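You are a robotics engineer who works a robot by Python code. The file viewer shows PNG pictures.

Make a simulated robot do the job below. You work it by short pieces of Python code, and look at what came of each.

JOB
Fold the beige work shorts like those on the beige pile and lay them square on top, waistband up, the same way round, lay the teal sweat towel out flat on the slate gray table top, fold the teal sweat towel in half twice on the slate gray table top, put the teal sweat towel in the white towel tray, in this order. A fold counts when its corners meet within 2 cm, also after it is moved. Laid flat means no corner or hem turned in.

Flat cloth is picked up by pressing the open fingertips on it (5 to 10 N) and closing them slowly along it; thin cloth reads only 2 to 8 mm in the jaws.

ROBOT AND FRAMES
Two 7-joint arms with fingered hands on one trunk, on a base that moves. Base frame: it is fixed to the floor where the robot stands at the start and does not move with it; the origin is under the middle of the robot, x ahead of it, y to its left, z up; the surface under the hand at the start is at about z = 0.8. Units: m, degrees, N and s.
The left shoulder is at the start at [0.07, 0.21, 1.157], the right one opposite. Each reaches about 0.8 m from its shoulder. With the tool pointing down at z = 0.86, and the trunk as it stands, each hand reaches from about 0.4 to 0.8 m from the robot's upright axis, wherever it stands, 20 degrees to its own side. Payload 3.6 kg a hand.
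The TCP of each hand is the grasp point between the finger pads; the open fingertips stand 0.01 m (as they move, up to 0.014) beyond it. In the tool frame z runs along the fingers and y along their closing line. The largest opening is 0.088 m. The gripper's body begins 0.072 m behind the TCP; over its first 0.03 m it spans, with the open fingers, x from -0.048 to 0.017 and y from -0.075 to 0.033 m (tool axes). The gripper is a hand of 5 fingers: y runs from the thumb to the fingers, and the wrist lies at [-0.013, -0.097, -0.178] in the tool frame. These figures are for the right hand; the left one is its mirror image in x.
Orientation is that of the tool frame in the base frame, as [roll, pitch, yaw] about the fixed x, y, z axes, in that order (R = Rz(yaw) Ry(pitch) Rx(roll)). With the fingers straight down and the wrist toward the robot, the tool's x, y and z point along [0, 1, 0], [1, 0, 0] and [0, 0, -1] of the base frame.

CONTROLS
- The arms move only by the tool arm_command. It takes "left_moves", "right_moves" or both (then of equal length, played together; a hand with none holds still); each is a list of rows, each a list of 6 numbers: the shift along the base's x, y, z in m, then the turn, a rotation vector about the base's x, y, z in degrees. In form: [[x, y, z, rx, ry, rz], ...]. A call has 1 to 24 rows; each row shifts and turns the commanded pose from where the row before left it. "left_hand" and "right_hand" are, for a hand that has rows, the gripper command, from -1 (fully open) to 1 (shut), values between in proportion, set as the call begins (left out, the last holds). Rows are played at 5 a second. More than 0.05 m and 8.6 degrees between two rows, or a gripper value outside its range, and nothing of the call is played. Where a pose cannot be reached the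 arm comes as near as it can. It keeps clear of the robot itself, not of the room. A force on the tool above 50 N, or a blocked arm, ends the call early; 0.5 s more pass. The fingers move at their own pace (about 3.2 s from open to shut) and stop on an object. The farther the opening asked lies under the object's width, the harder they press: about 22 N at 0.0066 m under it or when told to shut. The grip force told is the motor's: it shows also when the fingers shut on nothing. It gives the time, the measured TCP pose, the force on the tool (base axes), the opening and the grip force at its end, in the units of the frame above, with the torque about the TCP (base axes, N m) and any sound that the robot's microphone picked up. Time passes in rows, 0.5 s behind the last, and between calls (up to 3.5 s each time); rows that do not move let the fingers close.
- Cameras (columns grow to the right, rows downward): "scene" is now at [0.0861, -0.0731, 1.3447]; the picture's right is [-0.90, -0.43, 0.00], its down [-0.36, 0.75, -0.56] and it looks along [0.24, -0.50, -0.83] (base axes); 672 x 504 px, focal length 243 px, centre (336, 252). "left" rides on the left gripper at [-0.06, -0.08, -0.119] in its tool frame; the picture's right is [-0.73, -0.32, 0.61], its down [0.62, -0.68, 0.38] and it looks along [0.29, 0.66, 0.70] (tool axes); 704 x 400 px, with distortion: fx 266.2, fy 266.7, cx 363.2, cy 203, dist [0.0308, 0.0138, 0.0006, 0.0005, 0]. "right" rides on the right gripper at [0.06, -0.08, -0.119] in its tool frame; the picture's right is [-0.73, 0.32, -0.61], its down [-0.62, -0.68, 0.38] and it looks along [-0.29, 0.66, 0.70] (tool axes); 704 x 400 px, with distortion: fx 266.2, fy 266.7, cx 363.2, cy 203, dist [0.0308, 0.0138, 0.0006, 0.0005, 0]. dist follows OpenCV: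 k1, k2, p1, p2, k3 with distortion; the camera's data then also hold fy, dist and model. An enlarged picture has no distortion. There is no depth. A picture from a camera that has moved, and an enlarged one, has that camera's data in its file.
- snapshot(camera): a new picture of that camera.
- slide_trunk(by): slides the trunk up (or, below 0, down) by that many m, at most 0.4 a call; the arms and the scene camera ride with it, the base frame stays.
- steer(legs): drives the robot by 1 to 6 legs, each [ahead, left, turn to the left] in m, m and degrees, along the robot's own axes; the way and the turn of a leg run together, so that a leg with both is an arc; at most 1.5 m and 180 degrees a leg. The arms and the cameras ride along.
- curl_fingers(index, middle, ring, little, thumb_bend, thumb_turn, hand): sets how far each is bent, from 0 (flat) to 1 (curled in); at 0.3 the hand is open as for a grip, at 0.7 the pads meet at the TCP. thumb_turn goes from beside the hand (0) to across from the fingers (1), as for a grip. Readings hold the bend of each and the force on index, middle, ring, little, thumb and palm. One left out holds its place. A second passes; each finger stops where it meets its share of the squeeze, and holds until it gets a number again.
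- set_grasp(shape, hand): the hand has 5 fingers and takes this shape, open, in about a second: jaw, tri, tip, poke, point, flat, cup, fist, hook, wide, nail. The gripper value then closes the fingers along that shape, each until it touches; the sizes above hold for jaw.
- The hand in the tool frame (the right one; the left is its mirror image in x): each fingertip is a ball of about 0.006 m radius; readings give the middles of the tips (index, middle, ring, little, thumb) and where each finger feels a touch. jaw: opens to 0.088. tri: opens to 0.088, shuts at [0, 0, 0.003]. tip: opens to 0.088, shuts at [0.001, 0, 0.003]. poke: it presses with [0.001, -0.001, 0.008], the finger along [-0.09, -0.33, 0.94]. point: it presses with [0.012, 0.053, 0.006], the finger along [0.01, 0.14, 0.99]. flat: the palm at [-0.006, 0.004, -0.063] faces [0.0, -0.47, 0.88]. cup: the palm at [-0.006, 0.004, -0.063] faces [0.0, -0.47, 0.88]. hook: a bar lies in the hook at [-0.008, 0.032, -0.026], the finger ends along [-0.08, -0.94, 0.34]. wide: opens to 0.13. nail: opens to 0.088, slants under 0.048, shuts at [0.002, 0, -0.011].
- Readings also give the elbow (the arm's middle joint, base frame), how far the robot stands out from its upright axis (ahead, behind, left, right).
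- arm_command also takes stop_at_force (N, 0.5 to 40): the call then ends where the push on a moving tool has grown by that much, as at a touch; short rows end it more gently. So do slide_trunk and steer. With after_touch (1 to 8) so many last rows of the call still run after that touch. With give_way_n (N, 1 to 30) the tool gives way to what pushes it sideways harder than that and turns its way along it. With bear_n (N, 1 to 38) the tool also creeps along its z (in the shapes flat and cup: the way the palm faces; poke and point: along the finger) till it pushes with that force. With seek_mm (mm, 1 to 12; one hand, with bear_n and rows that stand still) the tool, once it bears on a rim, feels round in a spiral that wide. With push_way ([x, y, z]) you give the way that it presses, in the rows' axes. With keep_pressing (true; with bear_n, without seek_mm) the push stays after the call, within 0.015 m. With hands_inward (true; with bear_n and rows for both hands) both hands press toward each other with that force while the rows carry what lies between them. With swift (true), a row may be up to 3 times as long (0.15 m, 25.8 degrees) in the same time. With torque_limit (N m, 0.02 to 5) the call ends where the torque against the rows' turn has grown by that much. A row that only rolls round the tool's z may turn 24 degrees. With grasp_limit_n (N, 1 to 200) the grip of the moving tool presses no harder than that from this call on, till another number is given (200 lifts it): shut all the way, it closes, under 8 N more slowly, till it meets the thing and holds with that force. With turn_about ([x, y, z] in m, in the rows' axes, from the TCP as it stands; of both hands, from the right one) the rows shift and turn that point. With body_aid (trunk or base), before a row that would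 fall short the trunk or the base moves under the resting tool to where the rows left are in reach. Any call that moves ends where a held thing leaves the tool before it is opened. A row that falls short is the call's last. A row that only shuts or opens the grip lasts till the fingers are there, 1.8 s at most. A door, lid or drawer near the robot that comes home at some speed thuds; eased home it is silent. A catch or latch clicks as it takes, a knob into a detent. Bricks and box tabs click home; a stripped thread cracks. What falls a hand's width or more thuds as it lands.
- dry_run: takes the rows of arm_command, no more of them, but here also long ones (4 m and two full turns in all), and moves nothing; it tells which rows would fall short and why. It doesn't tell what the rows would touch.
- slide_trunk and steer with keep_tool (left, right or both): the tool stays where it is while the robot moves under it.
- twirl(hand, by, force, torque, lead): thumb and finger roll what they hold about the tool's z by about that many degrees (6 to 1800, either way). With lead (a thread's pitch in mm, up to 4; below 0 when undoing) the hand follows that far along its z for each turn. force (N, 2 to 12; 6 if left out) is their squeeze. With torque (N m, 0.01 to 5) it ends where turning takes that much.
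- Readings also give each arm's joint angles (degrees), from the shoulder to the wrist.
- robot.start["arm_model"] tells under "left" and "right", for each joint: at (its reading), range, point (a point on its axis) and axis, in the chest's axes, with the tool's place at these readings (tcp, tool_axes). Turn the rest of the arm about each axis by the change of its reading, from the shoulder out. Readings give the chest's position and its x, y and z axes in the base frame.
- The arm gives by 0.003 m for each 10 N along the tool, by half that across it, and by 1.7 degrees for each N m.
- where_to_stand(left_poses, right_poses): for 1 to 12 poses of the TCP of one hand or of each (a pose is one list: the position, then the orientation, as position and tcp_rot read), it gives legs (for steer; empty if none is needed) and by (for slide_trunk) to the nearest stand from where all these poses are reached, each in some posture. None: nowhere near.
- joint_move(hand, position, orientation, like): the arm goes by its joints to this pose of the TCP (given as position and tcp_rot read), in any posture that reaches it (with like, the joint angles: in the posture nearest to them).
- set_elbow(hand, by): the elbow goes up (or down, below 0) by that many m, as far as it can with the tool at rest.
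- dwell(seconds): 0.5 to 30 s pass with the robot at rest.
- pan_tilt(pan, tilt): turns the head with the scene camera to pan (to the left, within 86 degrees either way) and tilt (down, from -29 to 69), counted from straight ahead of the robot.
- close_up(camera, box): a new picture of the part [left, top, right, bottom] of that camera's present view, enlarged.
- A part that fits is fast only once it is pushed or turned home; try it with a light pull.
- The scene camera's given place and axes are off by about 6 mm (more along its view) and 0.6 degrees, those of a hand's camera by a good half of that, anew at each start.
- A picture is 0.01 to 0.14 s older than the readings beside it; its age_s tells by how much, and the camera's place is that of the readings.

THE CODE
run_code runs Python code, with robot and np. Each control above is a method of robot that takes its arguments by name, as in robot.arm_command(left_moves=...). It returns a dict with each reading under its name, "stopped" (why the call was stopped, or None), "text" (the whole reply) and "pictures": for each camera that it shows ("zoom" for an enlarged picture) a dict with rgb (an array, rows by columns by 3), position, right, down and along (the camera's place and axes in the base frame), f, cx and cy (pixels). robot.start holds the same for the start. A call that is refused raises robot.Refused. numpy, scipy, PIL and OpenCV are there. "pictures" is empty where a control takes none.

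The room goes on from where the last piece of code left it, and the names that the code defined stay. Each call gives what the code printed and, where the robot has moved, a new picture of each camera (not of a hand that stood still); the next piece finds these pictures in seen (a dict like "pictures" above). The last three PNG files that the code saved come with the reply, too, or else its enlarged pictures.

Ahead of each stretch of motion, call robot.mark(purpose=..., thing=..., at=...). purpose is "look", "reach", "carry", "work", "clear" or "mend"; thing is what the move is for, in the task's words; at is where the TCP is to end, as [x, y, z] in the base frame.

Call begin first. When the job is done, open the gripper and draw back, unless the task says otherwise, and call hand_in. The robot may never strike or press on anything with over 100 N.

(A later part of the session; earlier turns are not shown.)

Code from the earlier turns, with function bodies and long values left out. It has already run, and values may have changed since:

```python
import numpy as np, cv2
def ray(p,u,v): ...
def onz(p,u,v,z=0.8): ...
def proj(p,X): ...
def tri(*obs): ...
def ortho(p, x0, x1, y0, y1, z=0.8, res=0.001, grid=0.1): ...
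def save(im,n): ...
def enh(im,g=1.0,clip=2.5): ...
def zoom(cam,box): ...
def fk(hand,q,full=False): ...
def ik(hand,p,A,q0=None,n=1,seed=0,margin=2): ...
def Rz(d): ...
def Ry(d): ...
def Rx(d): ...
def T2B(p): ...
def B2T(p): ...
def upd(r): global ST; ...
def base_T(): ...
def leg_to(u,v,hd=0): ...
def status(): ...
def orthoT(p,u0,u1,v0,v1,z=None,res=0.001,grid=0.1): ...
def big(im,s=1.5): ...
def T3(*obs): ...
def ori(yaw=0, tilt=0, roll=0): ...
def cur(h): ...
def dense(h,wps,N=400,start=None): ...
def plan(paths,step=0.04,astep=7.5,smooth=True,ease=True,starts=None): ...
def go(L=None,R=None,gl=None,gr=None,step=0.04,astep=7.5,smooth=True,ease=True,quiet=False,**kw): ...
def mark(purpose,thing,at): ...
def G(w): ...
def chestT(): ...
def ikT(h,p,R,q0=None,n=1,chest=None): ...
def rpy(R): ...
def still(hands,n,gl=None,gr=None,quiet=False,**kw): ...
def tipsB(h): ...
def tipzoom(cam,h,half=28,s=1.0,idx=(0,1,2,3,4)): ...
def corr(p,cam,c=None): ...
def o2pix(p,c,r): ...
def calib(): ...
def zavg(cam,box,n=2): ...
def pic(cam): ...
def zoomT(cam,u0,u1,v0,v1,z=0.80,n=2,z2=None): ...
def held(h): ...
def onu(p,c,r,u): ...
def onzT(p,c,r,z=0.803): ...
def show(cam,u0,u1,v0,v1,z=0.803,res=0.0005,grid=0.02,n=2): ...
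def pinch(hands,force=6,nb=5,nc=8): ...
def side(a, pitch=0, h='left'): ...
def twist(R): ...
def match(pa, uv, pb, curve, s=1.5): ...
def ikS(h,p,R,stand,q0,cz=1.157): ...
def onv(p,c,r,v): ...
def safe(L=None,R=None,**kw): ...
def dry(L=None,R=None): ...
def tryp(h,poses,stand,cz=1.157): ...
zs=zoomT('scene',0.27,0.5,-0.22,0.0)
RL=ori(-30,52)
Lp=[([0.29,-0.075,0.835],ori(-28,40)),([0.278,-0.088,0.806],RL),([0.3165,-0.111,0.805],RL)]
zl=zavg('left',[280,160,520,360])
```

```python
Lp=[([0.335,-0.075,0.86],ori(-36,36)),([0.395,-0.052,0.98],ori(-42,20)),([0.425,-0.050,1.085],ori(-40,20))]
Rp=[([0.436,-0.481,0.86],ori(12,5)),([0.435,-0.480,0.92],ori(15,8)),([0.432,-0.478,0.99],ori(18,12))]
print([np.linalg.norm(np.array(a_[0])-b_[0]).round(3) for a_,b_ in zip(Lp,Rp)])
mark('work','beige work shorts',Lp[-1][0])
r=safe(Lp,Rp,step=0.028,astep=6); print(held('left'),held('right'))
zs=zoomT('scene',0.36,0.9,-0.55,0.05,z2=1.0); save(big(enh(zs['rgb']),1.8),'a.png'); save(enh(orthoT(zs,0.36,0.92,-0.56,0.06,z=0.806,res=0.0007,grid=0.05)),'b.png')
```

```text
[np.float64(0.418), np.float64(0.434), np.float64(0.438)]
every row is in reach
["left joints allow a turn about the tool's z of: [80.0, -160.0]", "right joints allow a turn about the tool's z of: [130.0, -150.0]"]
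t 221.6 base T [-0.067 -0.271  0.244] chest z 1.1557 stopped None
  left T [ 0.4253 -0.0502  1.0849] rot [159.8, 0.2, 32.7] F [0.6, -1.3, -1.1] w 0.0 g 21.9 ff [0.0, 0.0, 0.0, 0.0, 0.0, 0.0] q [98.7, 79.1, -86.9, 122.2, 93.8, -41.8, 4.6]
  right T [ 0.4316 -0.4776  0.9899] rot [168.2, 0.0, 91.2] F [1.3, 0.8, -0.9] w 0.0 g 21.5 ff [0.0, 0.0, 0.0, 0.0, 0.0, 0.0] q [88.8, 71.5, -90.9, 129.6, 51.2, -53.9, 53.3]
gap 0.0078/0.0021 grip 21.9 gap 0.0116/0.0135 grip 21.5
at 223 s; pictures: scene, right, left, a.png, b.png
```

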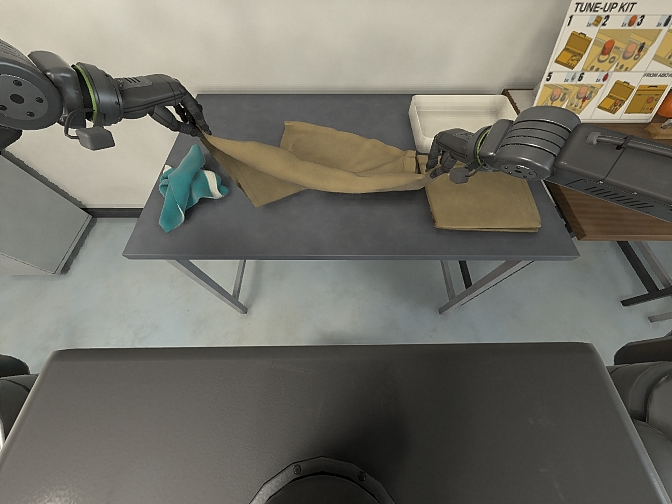

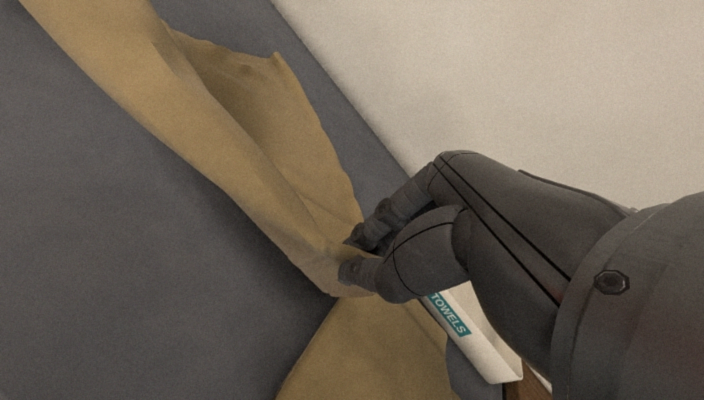

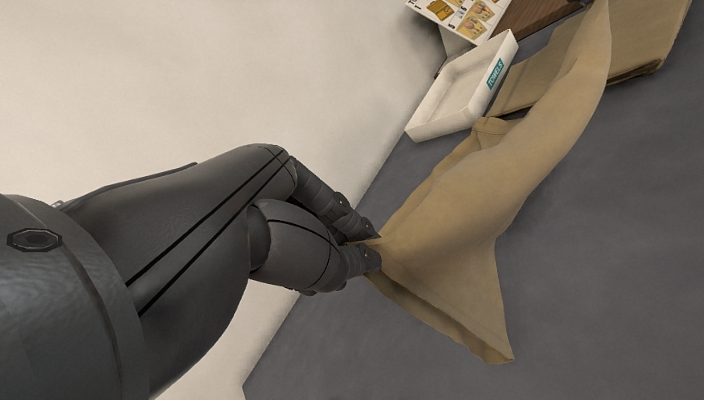

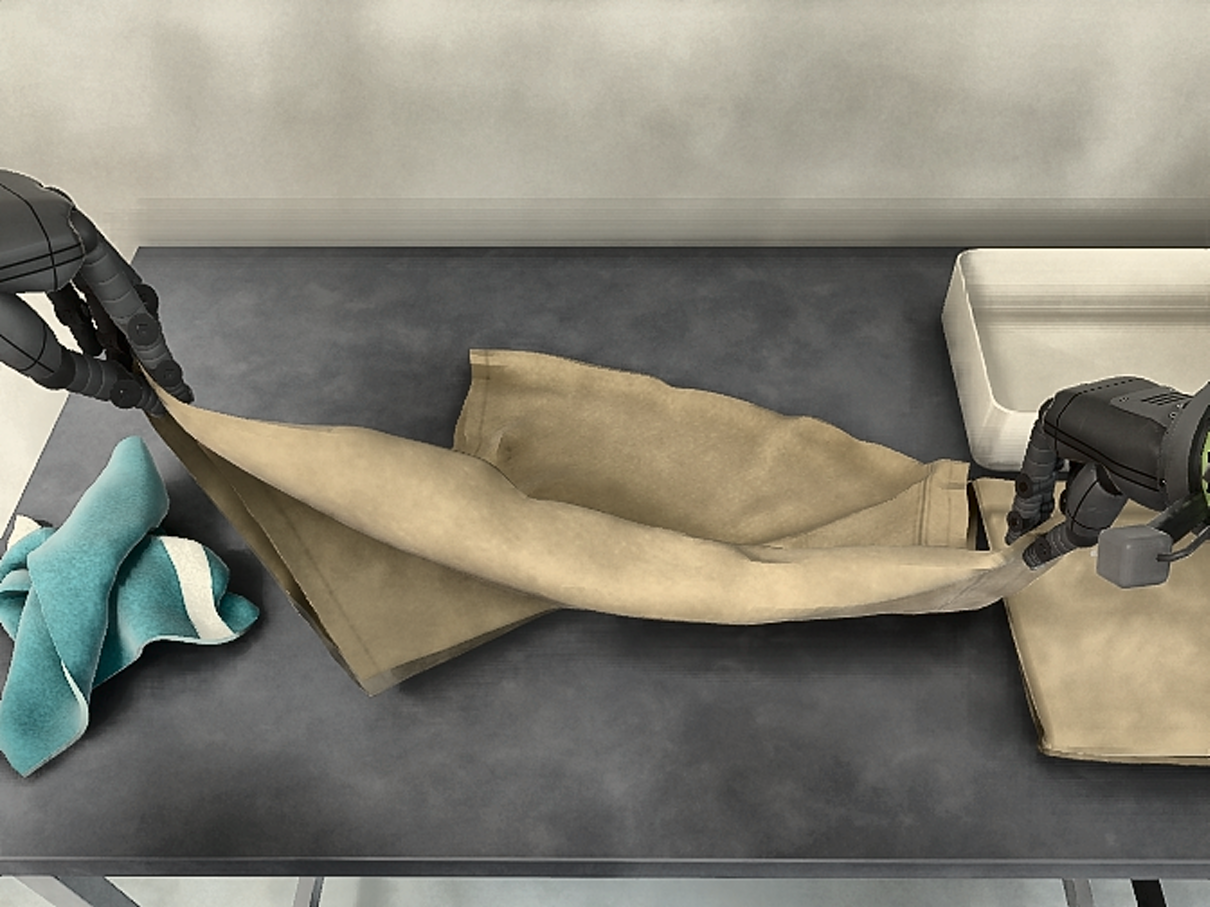

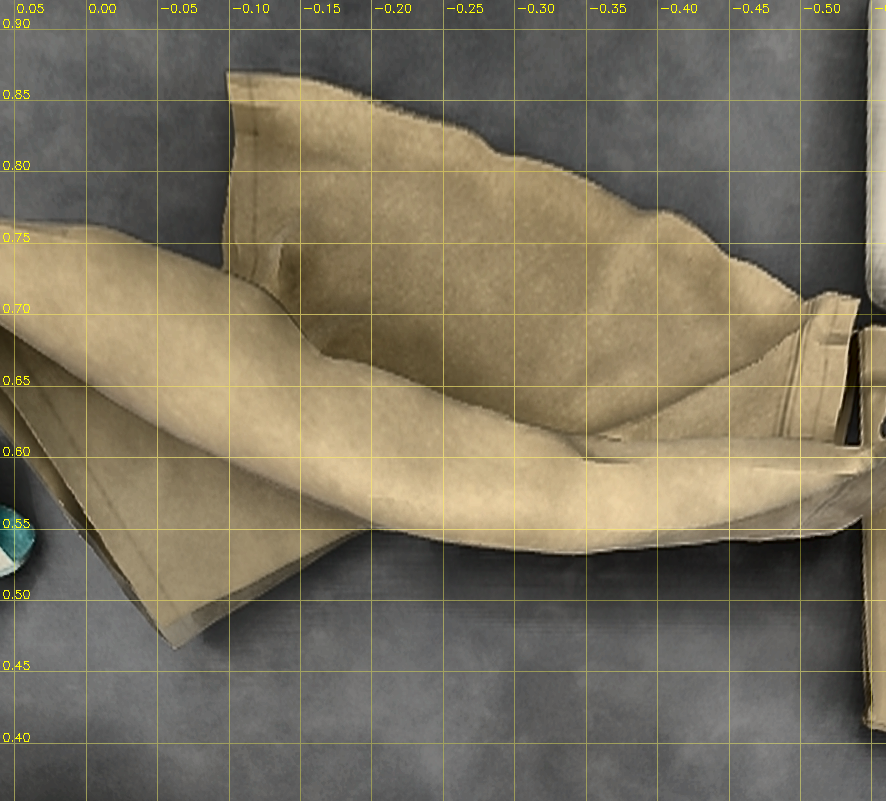

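```python
Lp=[([0.405,-0.018,1.125],ori(-40,22))]; Rp=[([0.435,-0.432,1.0],ori(18,12))]
print(np.linalg.norm(np.array(Lp[0][0])-Rp[0][0]))
mark('work','beige work shorts',Lp[-1][0])
r=safe(Lp,Rp,step=0.018); print(held('left'),held('right'))
zs=zoomT('scene',0.36,0.9,-0.55,0.05,z2=1.0); save(big(enh(zs['rgb']),1.8),'a.png'); save(enh(orthoT(zs,0.36,0.92,-0.56,0.06,z=0.806,res=0.0007,grid=0.05)),'b.png')
```

```text
0.43349855824443057
every row is in reach
["left joints allow a turn about the tool's z of: [70.0, -60.0]", "right joints allow a turn about the tool's z of: [130.0, -150.0]"]
t 225.8 base T [-0.067 -0.271  0.244] chest z 1.1557 stopped None
  left T [ 0.4059 -0.0175  1.1239] rot [158.2, 0.2, 33.3] F [0.7, -1.6, -1.0] w 0.0 g 22.6 ff [0.0, 0.0, 0.0, 0.0, 0.0, 0.1] q [101.4, 85.1, -82.3, 122.0, 103.2, -46.7, -2.1]
  right T [ 0.4357 -0.4316  0.9999] rot [167.7, -0.4, 91.2] F [1.2, 0.5, -0.2] w 0.0 g 22.1 ff [0.1, 0.1, 0.1, 0.0, 0.0, 0.1] q [88.7, 63.3, -89.0, 129.8, 48.4, -60.0, 60.3]
gap 0.0078/0.0021 grip 22.6 gap 0.0116/0.0135 grip 22.1
at 226 s; pictures: scene, right, left, a.png, b.png
```

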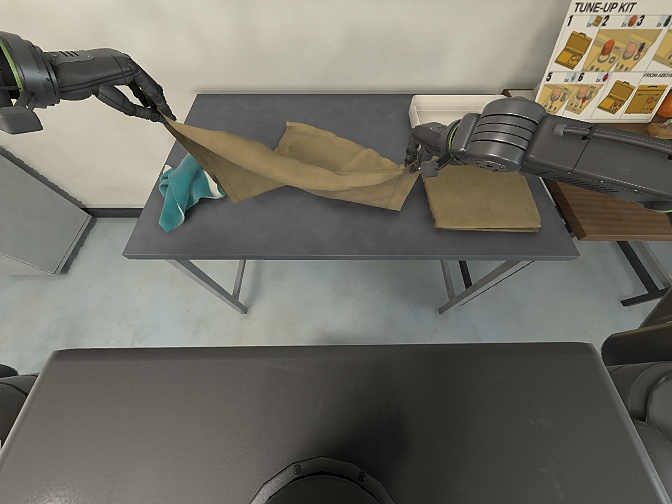

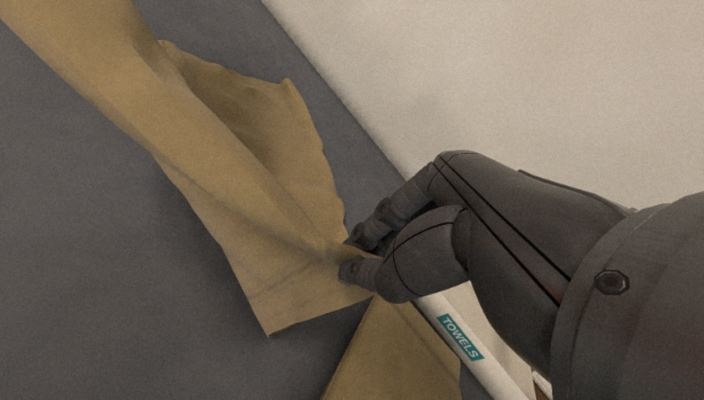

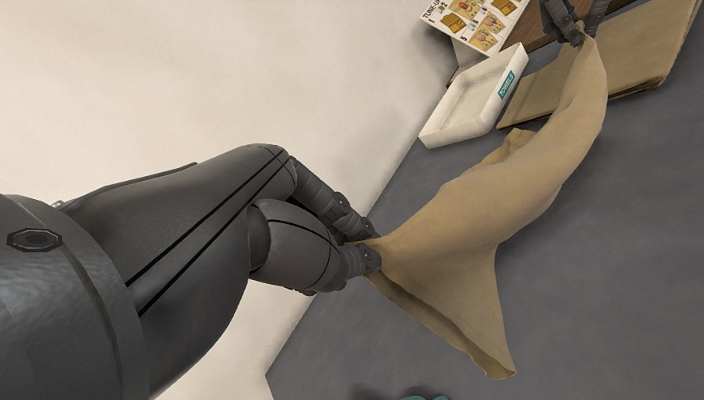

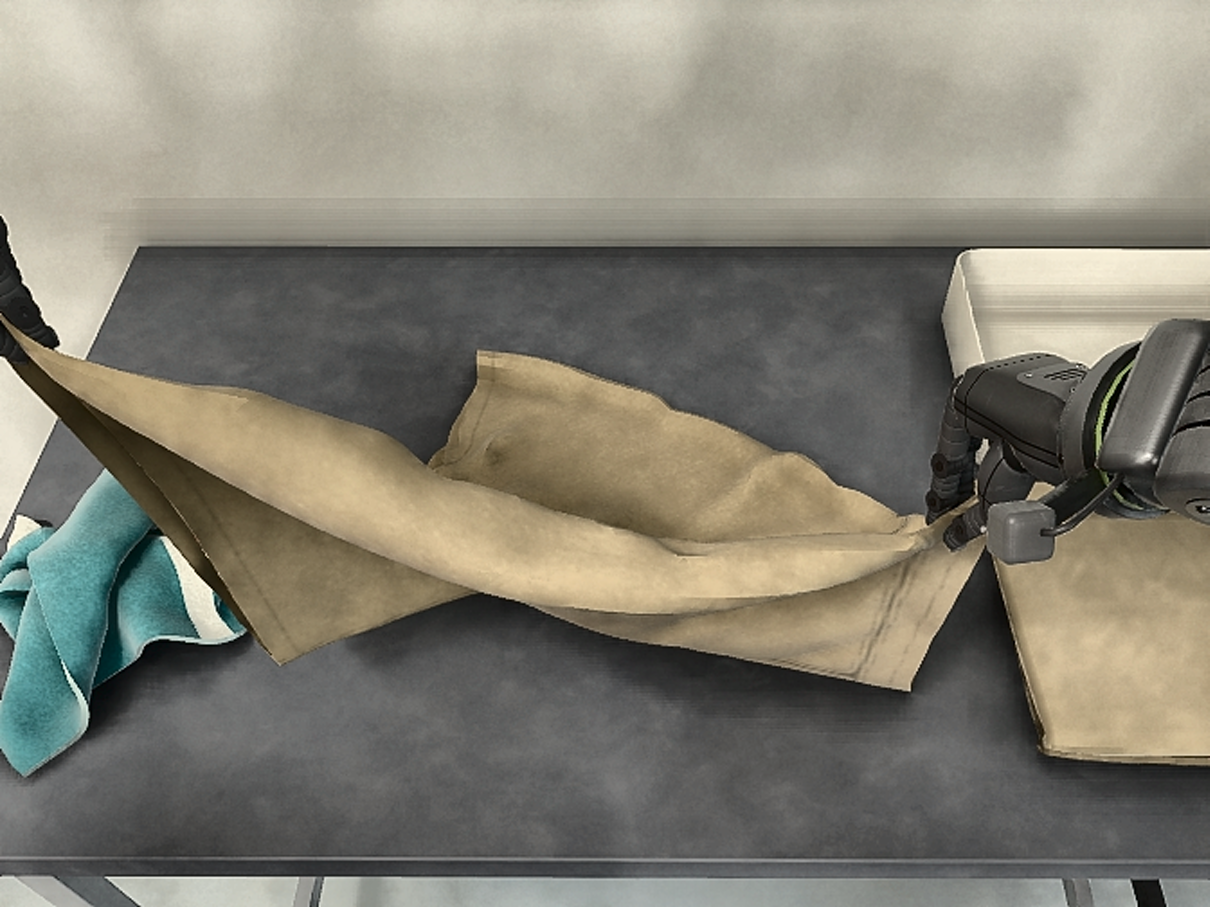

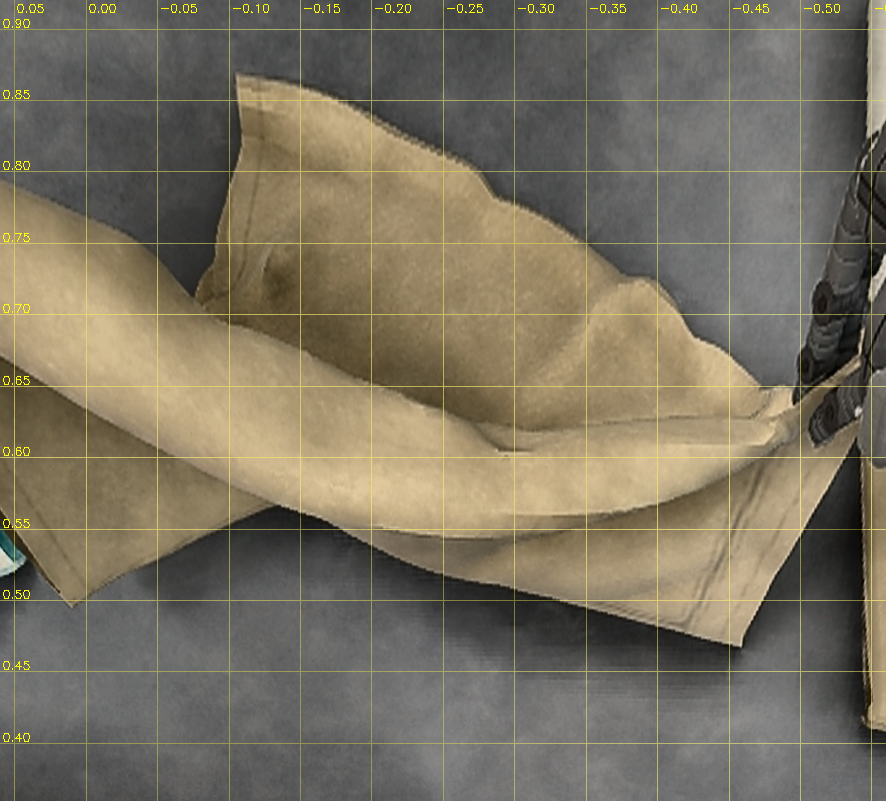

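```python
b=np.array([*base_T()[:2],0]); pr_=cur('right')[0]*[1,1,0]; pl_=cur('left')[0]*[1,1,0]
for dh,fw in ((-16,0.045),):
    tgt=pr_+Rz(dh)@(b-pr_)+[fw,-0.008,0]; print(tgt, pr_+Rz(dh)@(pl_-pr_)+[fw,-0.008,0])
    st=(tgt[0],tgt[1],dh)
    print(tryp('left',[([0.62,-0.03,1.06],ori(-45,22)),([0.85,-0.11,0.83],ori(-35,35)),([0.87,-0.11,0.82],ori(-30,40))],st), tryp('right',[([0.63,-0.475,0.83],ori(5,5))],st))
mark('work','beige work shorts',[0.57,-0.03,1.12])
r=upd(robot.steer(legs=[leg_to(tgt[0],tgt[1],dh)])); status()
zs=zoomT('scene',0.36,0.9,-0.55,0.05,z2=1.0); save(big(enh(zs['rgb']),1.8),'a.png'); save(enh(orthoT(zs,0.36,0.92,-0.56,0.06,z=0.806,res=0.0007,grid=0.05)),'b.png')
```

```text
[ 0.0413 -0.1468  0.    ] [ 0.5661 -0.0333  0.    ]
0.0(j4 117 j6 -36) 0.0(j4 28 j6 16) 0.8(j4 11 j6 20) 0.0(j4 73 j6 -35)
t 228.2 base T [  0.042  -0.147 -16.056] chest z 1.1557 stopped None
  left T [ 0.5675 -0.0352  1.1244] rot [157.9, 0.0, 17.1] F [-0.2, -0.9, -0.7] w 0.0 g 21.7 ff [0.1, 0.1, 0.1, 0.0, 0.0, 0.1] q [101.3, 85.3, -82.3, 122.2, 103.0, -46.3, -2.2]
  right T [ 0.4799 -0.4422  0.9996] rot [167.8, -0.2, 74.8] F [1.0, 0.0, -0.5] w 0.0 g 22.0 ff [0.1, 0.0, 0.1, 0.1, 0.0, 0.0] q [88.7, 63.4, -89.0, 129.7, 48.6, -60.0, 60.1]
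at 230 s; pictures: scene, right, left, a.png, b.png
```

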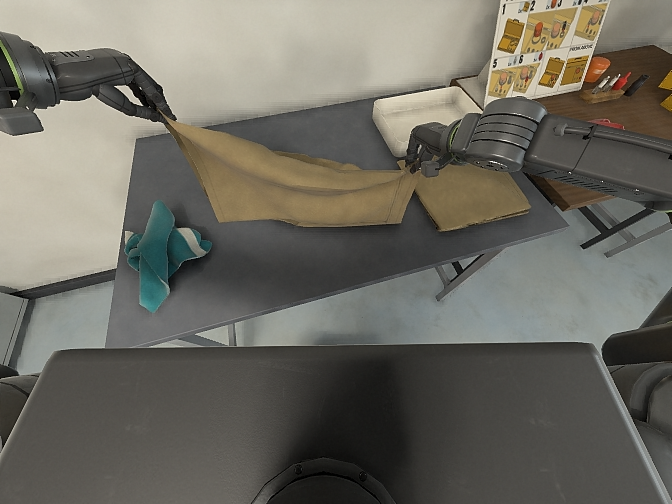

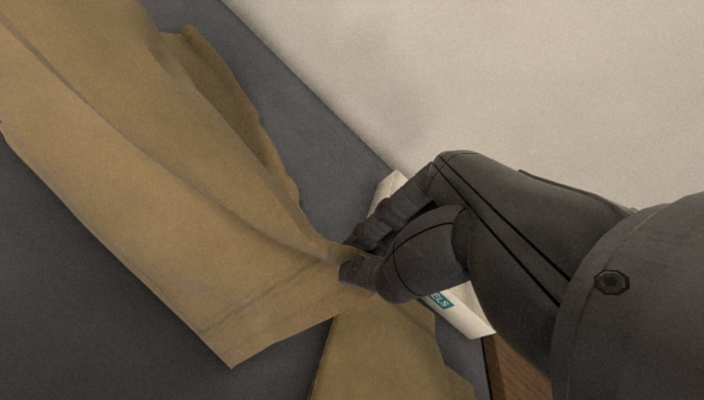

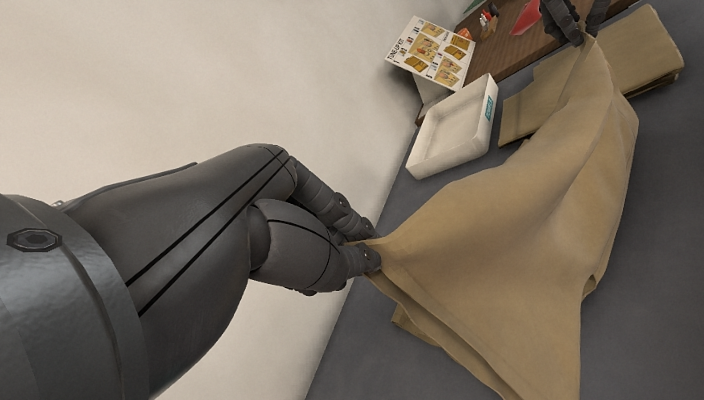

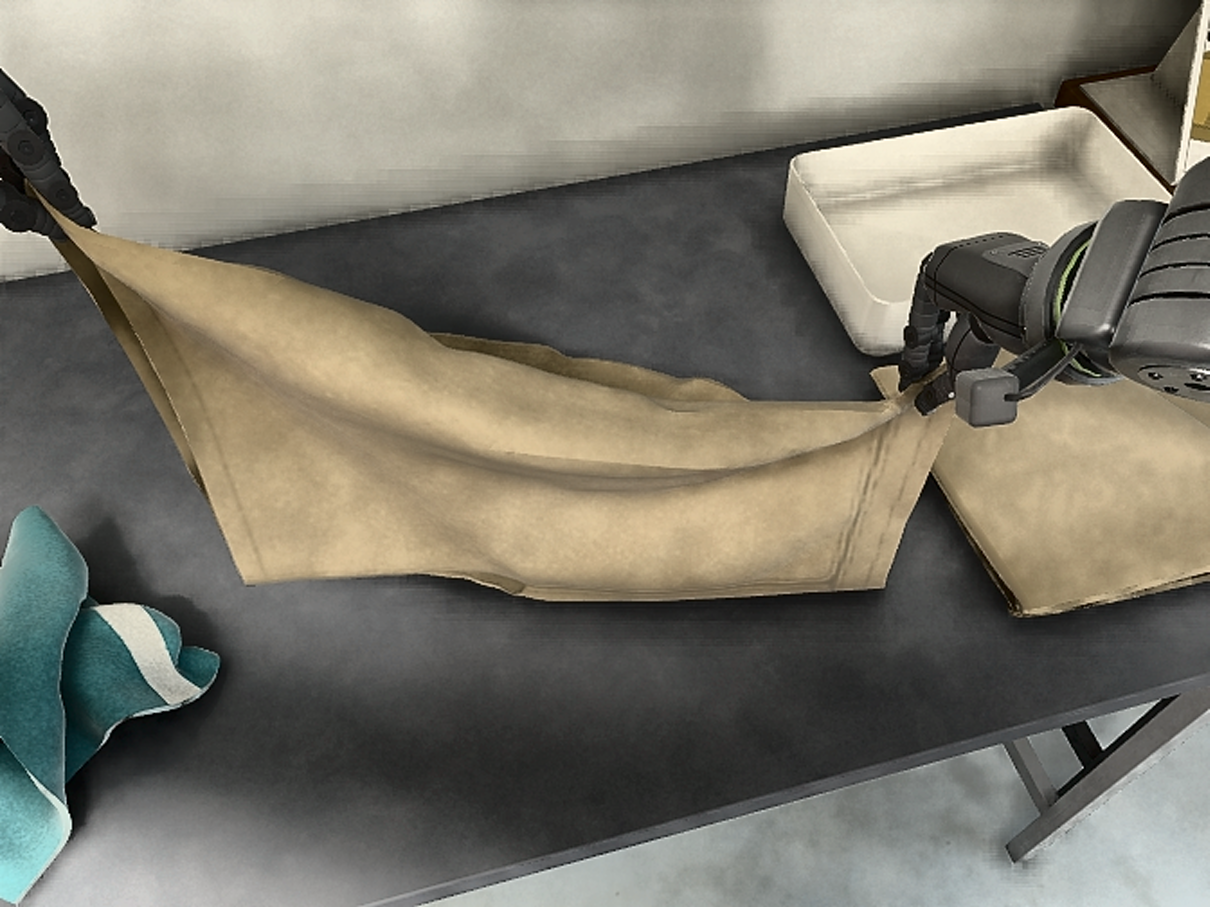

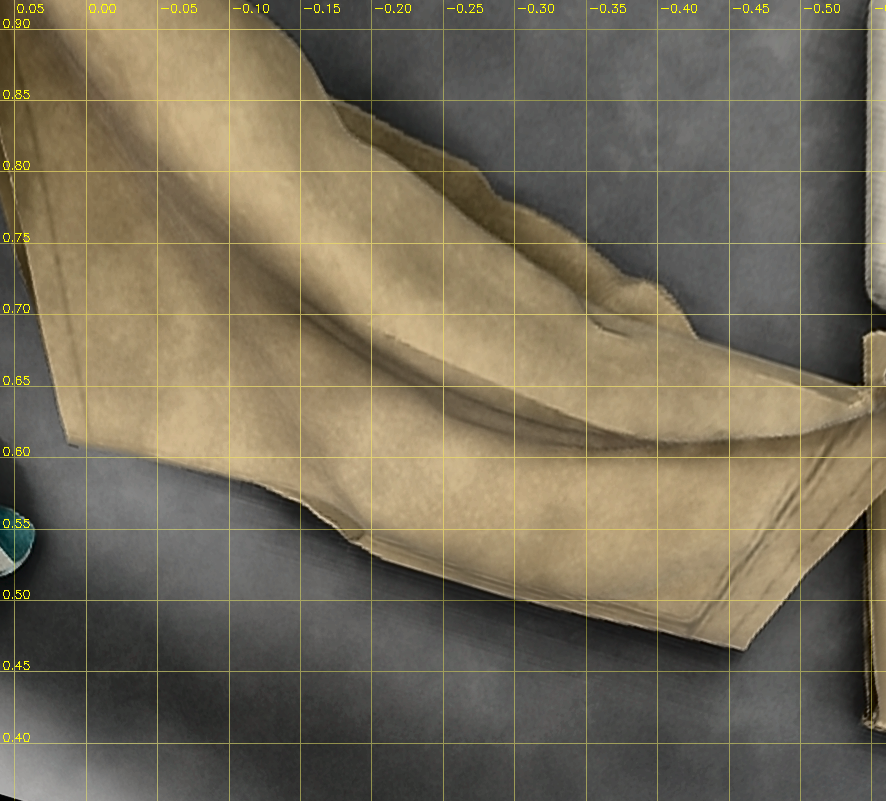

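```python
l=pic('left'); print('far inner',onzT(l,392,320,0.806), 'near inner',T3((zs,247/1.8,584/1.8),(l,545,440))[0])
Lp=[([0.605,-0.035,1.06],ori(-50,22)),([0.72,-0.065,0.965],ori(-43,27)),([0.815,-0.095,0.875],ori(-38,32))]
Rp=[([0.49,-0.445,0.965],ori(2,10)),([0.55,-0.455,0.92],ori(2,7)),([0.605,-0.465,0.865],ori(2,4))]
print([np.linalg.norm(np.array(a_[0])-b_[0]).round(3) for a_,b_ in zip(Lp,Rp)])
mark('work','beige work shorts',[0.853,-0.11,0.83])
r=safe(Lp,Rp,step=0.028); print(held('left'),held('right'))
zs=zoomT('scene',0.42,0.92,-0.55,0.05); save(big(enh(zs['rgb']),1.8),'a.png'); save(enh(orthoT(zs,0.42,0.92,-0.56,0.06,z=0.806,res=0.0007,grid=0.05)),'b.png')
```

```text
far inner [ 0.8625 -0.1177  0.806 ] near inner [ 0.5823 -0.0068  0.8465]
[np.float64(0.436), np.float64(0.428), np.float64(0.426)]
every row is in reach
["left joints allow a turn about the tool's z of: [40.0, 0.0]", "right joints allow a turn about the tool's z of: [110.0, -80.0]"]
t 233.6 base T [  0.042  -0.147 -16.056] chest z 1.1554 stopped None
  left T [ 0.8158 -0.095   0.8752] rot [148.0, 0.0, 35.2] F [-1.3, -0.7, -0.2] w 0.0 g 22.1 ff [0.0, 0.0, 0.1, 0.0, 0.0, 0.1] q [82.2, 42.2, -113.8, 62.0, 76.8, 8.1, 20.9]
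  right T [ 0.6053 -0.4651  0.8653] rot [176.0, -0.2, 75.2] F [0.2, 0.2, -0.2] w 0.0 g 21.8 ff [0.0, 0.1, 0.0, 0.0, 0.1, 0.1] q [79.6, 41.1, -96.0, 88.3, 53.5, -43.7, 45.7]
gap 0.0077/0.0017 grip 22.1 gap 0.0116/0.0135 grip 21.8
at 234 s; pictures: scene, right, left, a.png, b.png
```

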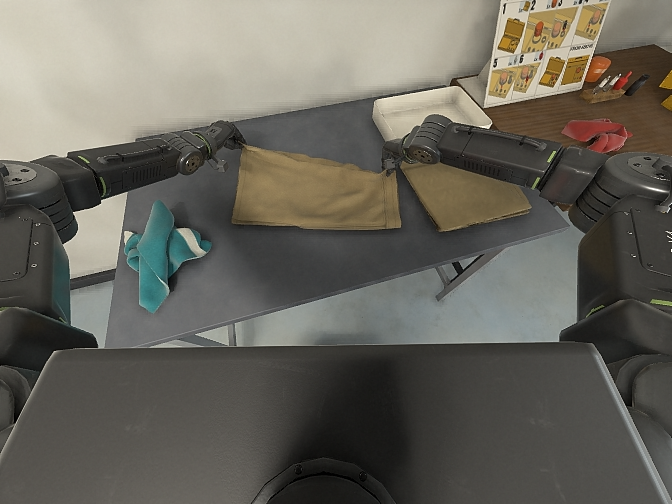

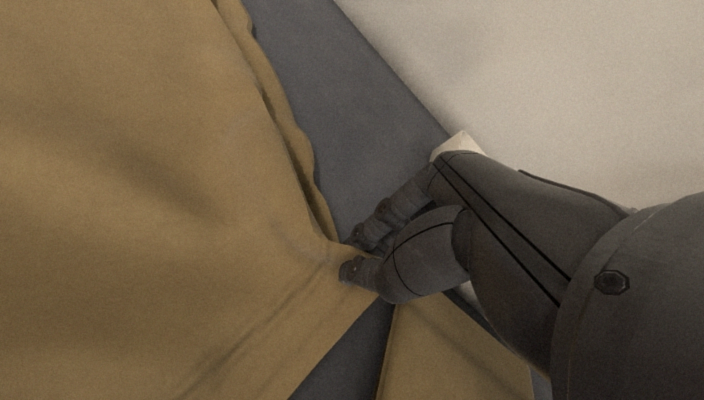

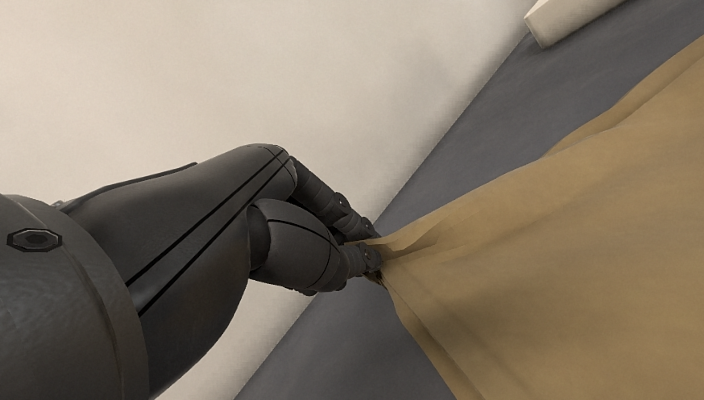

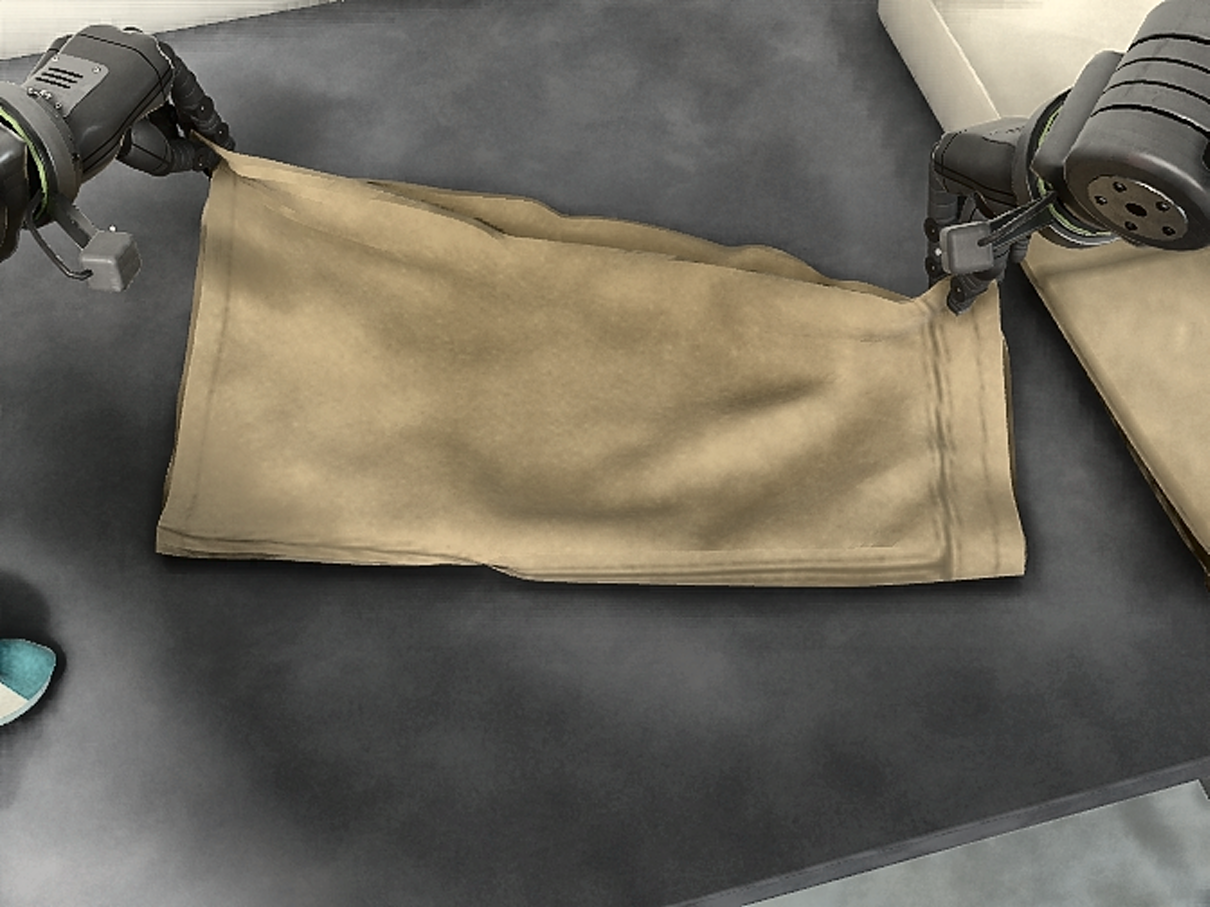

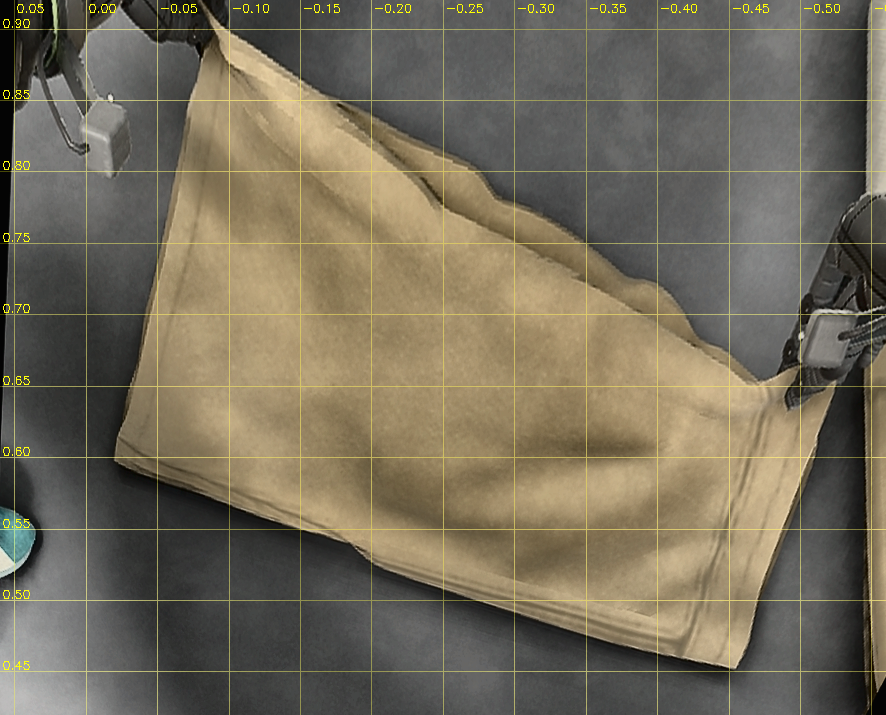

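```python
mark('work','beige work shorts',[0.85,-0.111,0.826])
r=safe([([0.84,-0.106,0.85],ori(-37,34)),([0.850,-0.111,0.826],ori(-36,35))],[([0.615,-0.478,0.848],ori(2,2)),([0.620,-0.485,0.830],ori(2,0))],step=0.014); print(held('left'),held('right'))
mark('clear','beige work shorts',[0.80,-0.02,0.93])
r=still('lr',4,gl=G(0.03),gr=G(0.03),quiet=True)
r=safe([([0.852,-0.105,0.86],ori(-36,35)),([0.80,0.0,0.93],ori(-45,25))],[([0.628,-0.492,0.865],ori(4,0)),([0.61,-0.56,0.93],ori(25,3))],step=0.03)
zs=zoomT('scene',0.42,0.92,-0.55,0.05); save(big(enh(zs['rgb']),1.8),'a.png'); save(enh(orthoT(zs,0.42,0.92,-0.56,0.06,z=0.81,res=0.0007,grid=0.05)),'b.png')
```

```text
every row is in reach
["left joints allow a turn about the tool's z of: [10.0, 0.0]", "right joints allow a turn about the tool's z of: [100.0, -60.0]"]
t 235.3 base T [  0.042  -0.147 -16.056] chest z 1.1554 stopped None
  left T [ 0.8497 -0.1117  0.8252] rot [145.1, -0.1, 37.4] F [-1.0, -0.4, 0.9] w 0.0 g 22.1 ff [0.0, 0.0, 0.2, 0.0, 0.0, 0.0] q [74.8, 25.8, -123.0, 33.9, 70.2, 20.6, 40.0]
  right T [ 0.6201 -0.485   0.83  ] rot [179.8, 0.3, 75.2] F [0.2, 0.2, 0.4] w 0.0 g 22.0 ff [0.1, 0.0, 0.0, 0.0, 0.0, 0.0] q [77.4, 36.5, -96.8, 76.2, 61.4, -40.9, 35.6]
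gap 0.0077/0.0017 grip 22.1 gap 0.0104/0.0123 grip 22.0
["left joints allow a turn about the tool's z of: [10.0, 0.0]", "right joints allow a turn about the tool's z of: [100.0, -60.0]"]
every row is in reach
["left joints allow a turn about the tool's z of: [30.0, -150.0]", "right joints allow a turn about the tool's z of: [130.0, -40.0]"]
t 240.3 base T [  0.042  -0.147 -16.056] chest z 1.1557 stopped None
  left T [0.7996 0.0011 0.9305] rot [154.8, 0.5, 28.3] F [-0.6, -0.9, 0.3] w 0.0314 g 0.0 ff [0.0, 0.1, 0.0, 0.0, 0.1, 0.0] q [103.7, 48.8, -140.3, 63.6, 28.1, 23.1, 78.5]
  right T [ 0.6099 -0.5596  0.93  ] rot [177.2, -0.1, 98.3] F [0.6, 0.4, -0.3] w 0.0311 g 0.0 ff [0.1, 0.0, 0.0, 0.0, 0.1, 0.0] q [81.0, 45.0, -84.0, 68.3, 99.5, -49.8, -24.0]
at 240 s; pictures: scene, right, left, a.png, b.png
```

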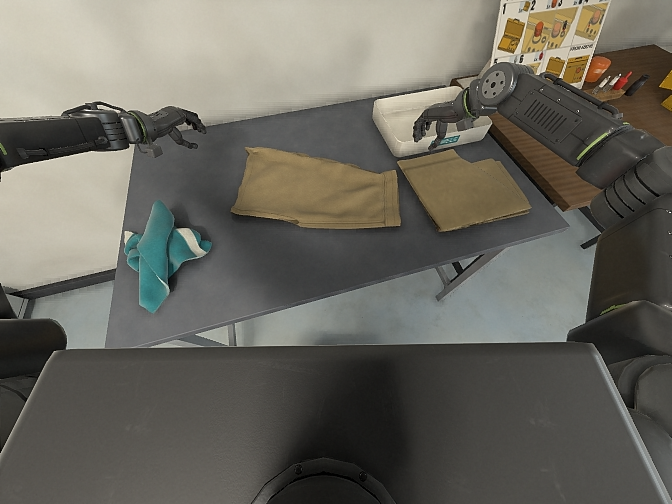

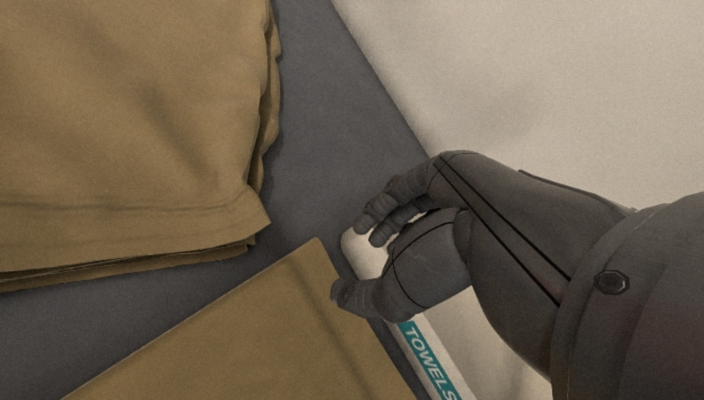

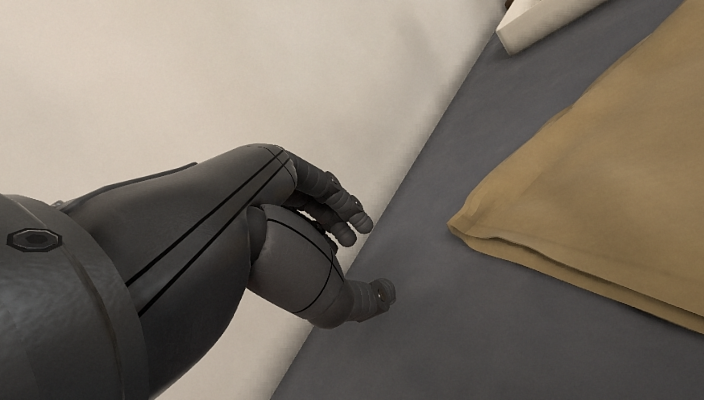

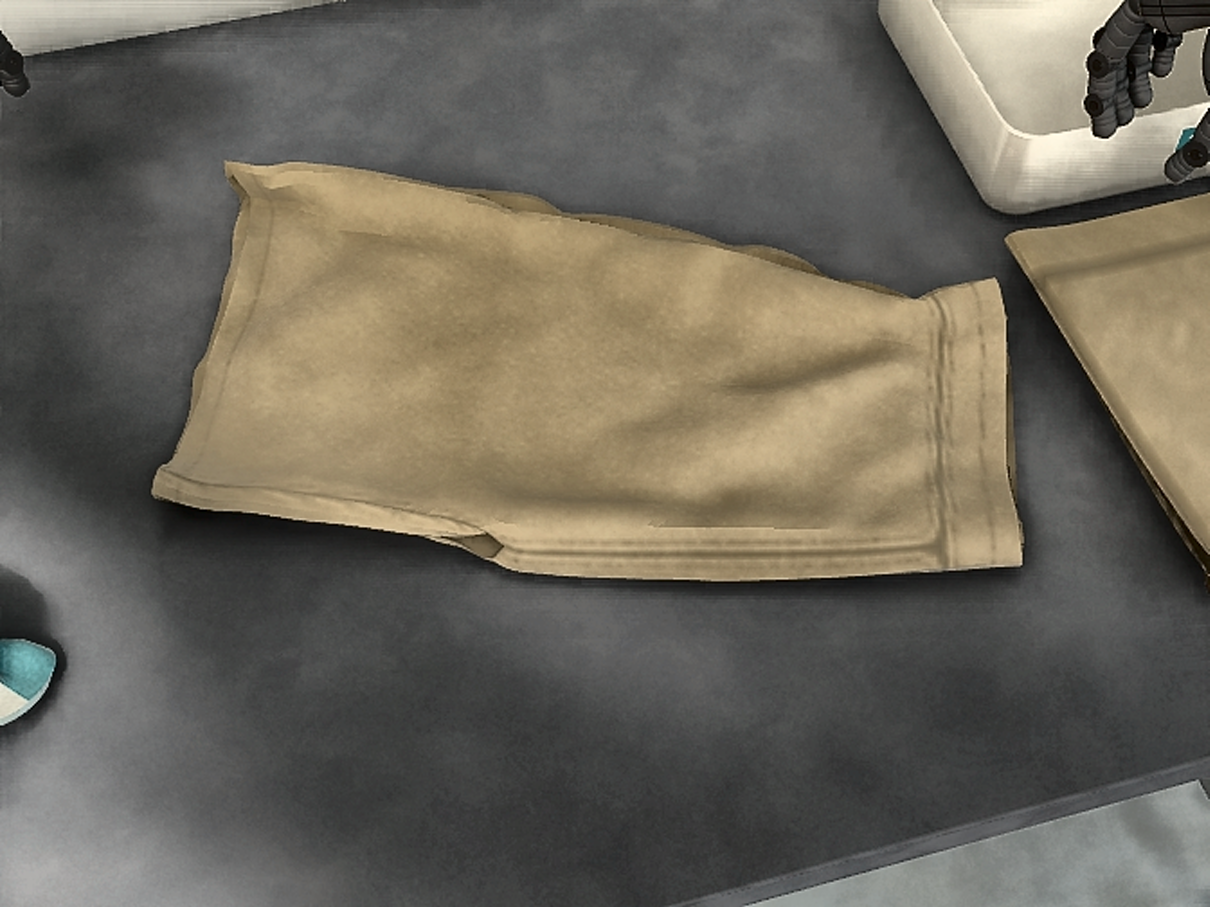

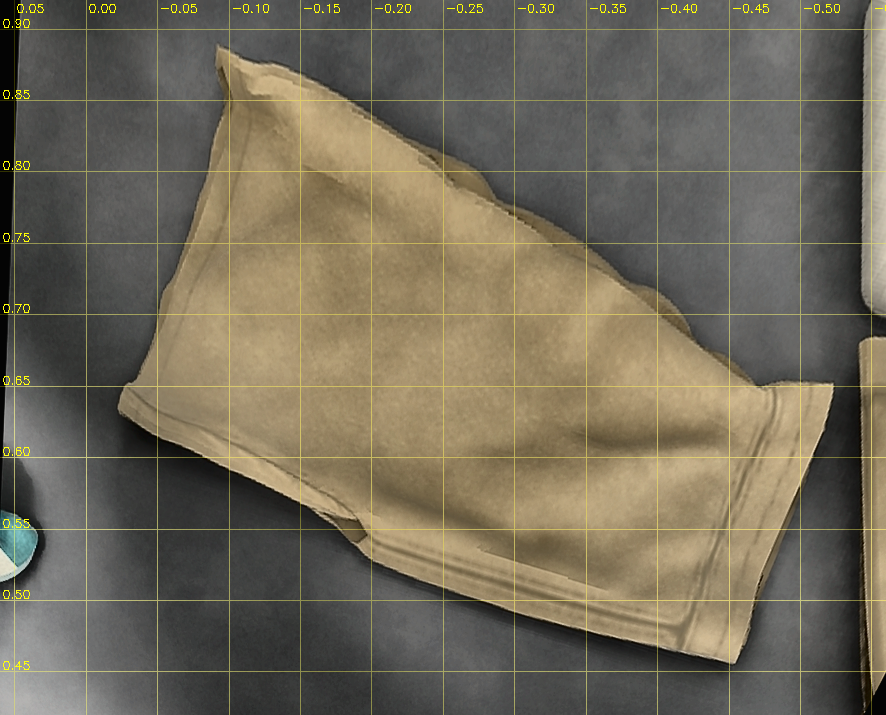

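```python
zr=zavg('right',[0,120,320,320],3); zl=zavg('left',[430,150,704,370],3); z2_=zoomT('scene',0.52,0.7,-0.22,0.0,n=3)
save(big(enh(zr['rgb']),1.8),'a.png'); save(big(enh(zl['rgb']),1.8),'b.png'); save(big(enh(z2_['rgb']),1.5),'c.png')
```

```text
at 240 s; pictures: a.png, b.png, c.png
```

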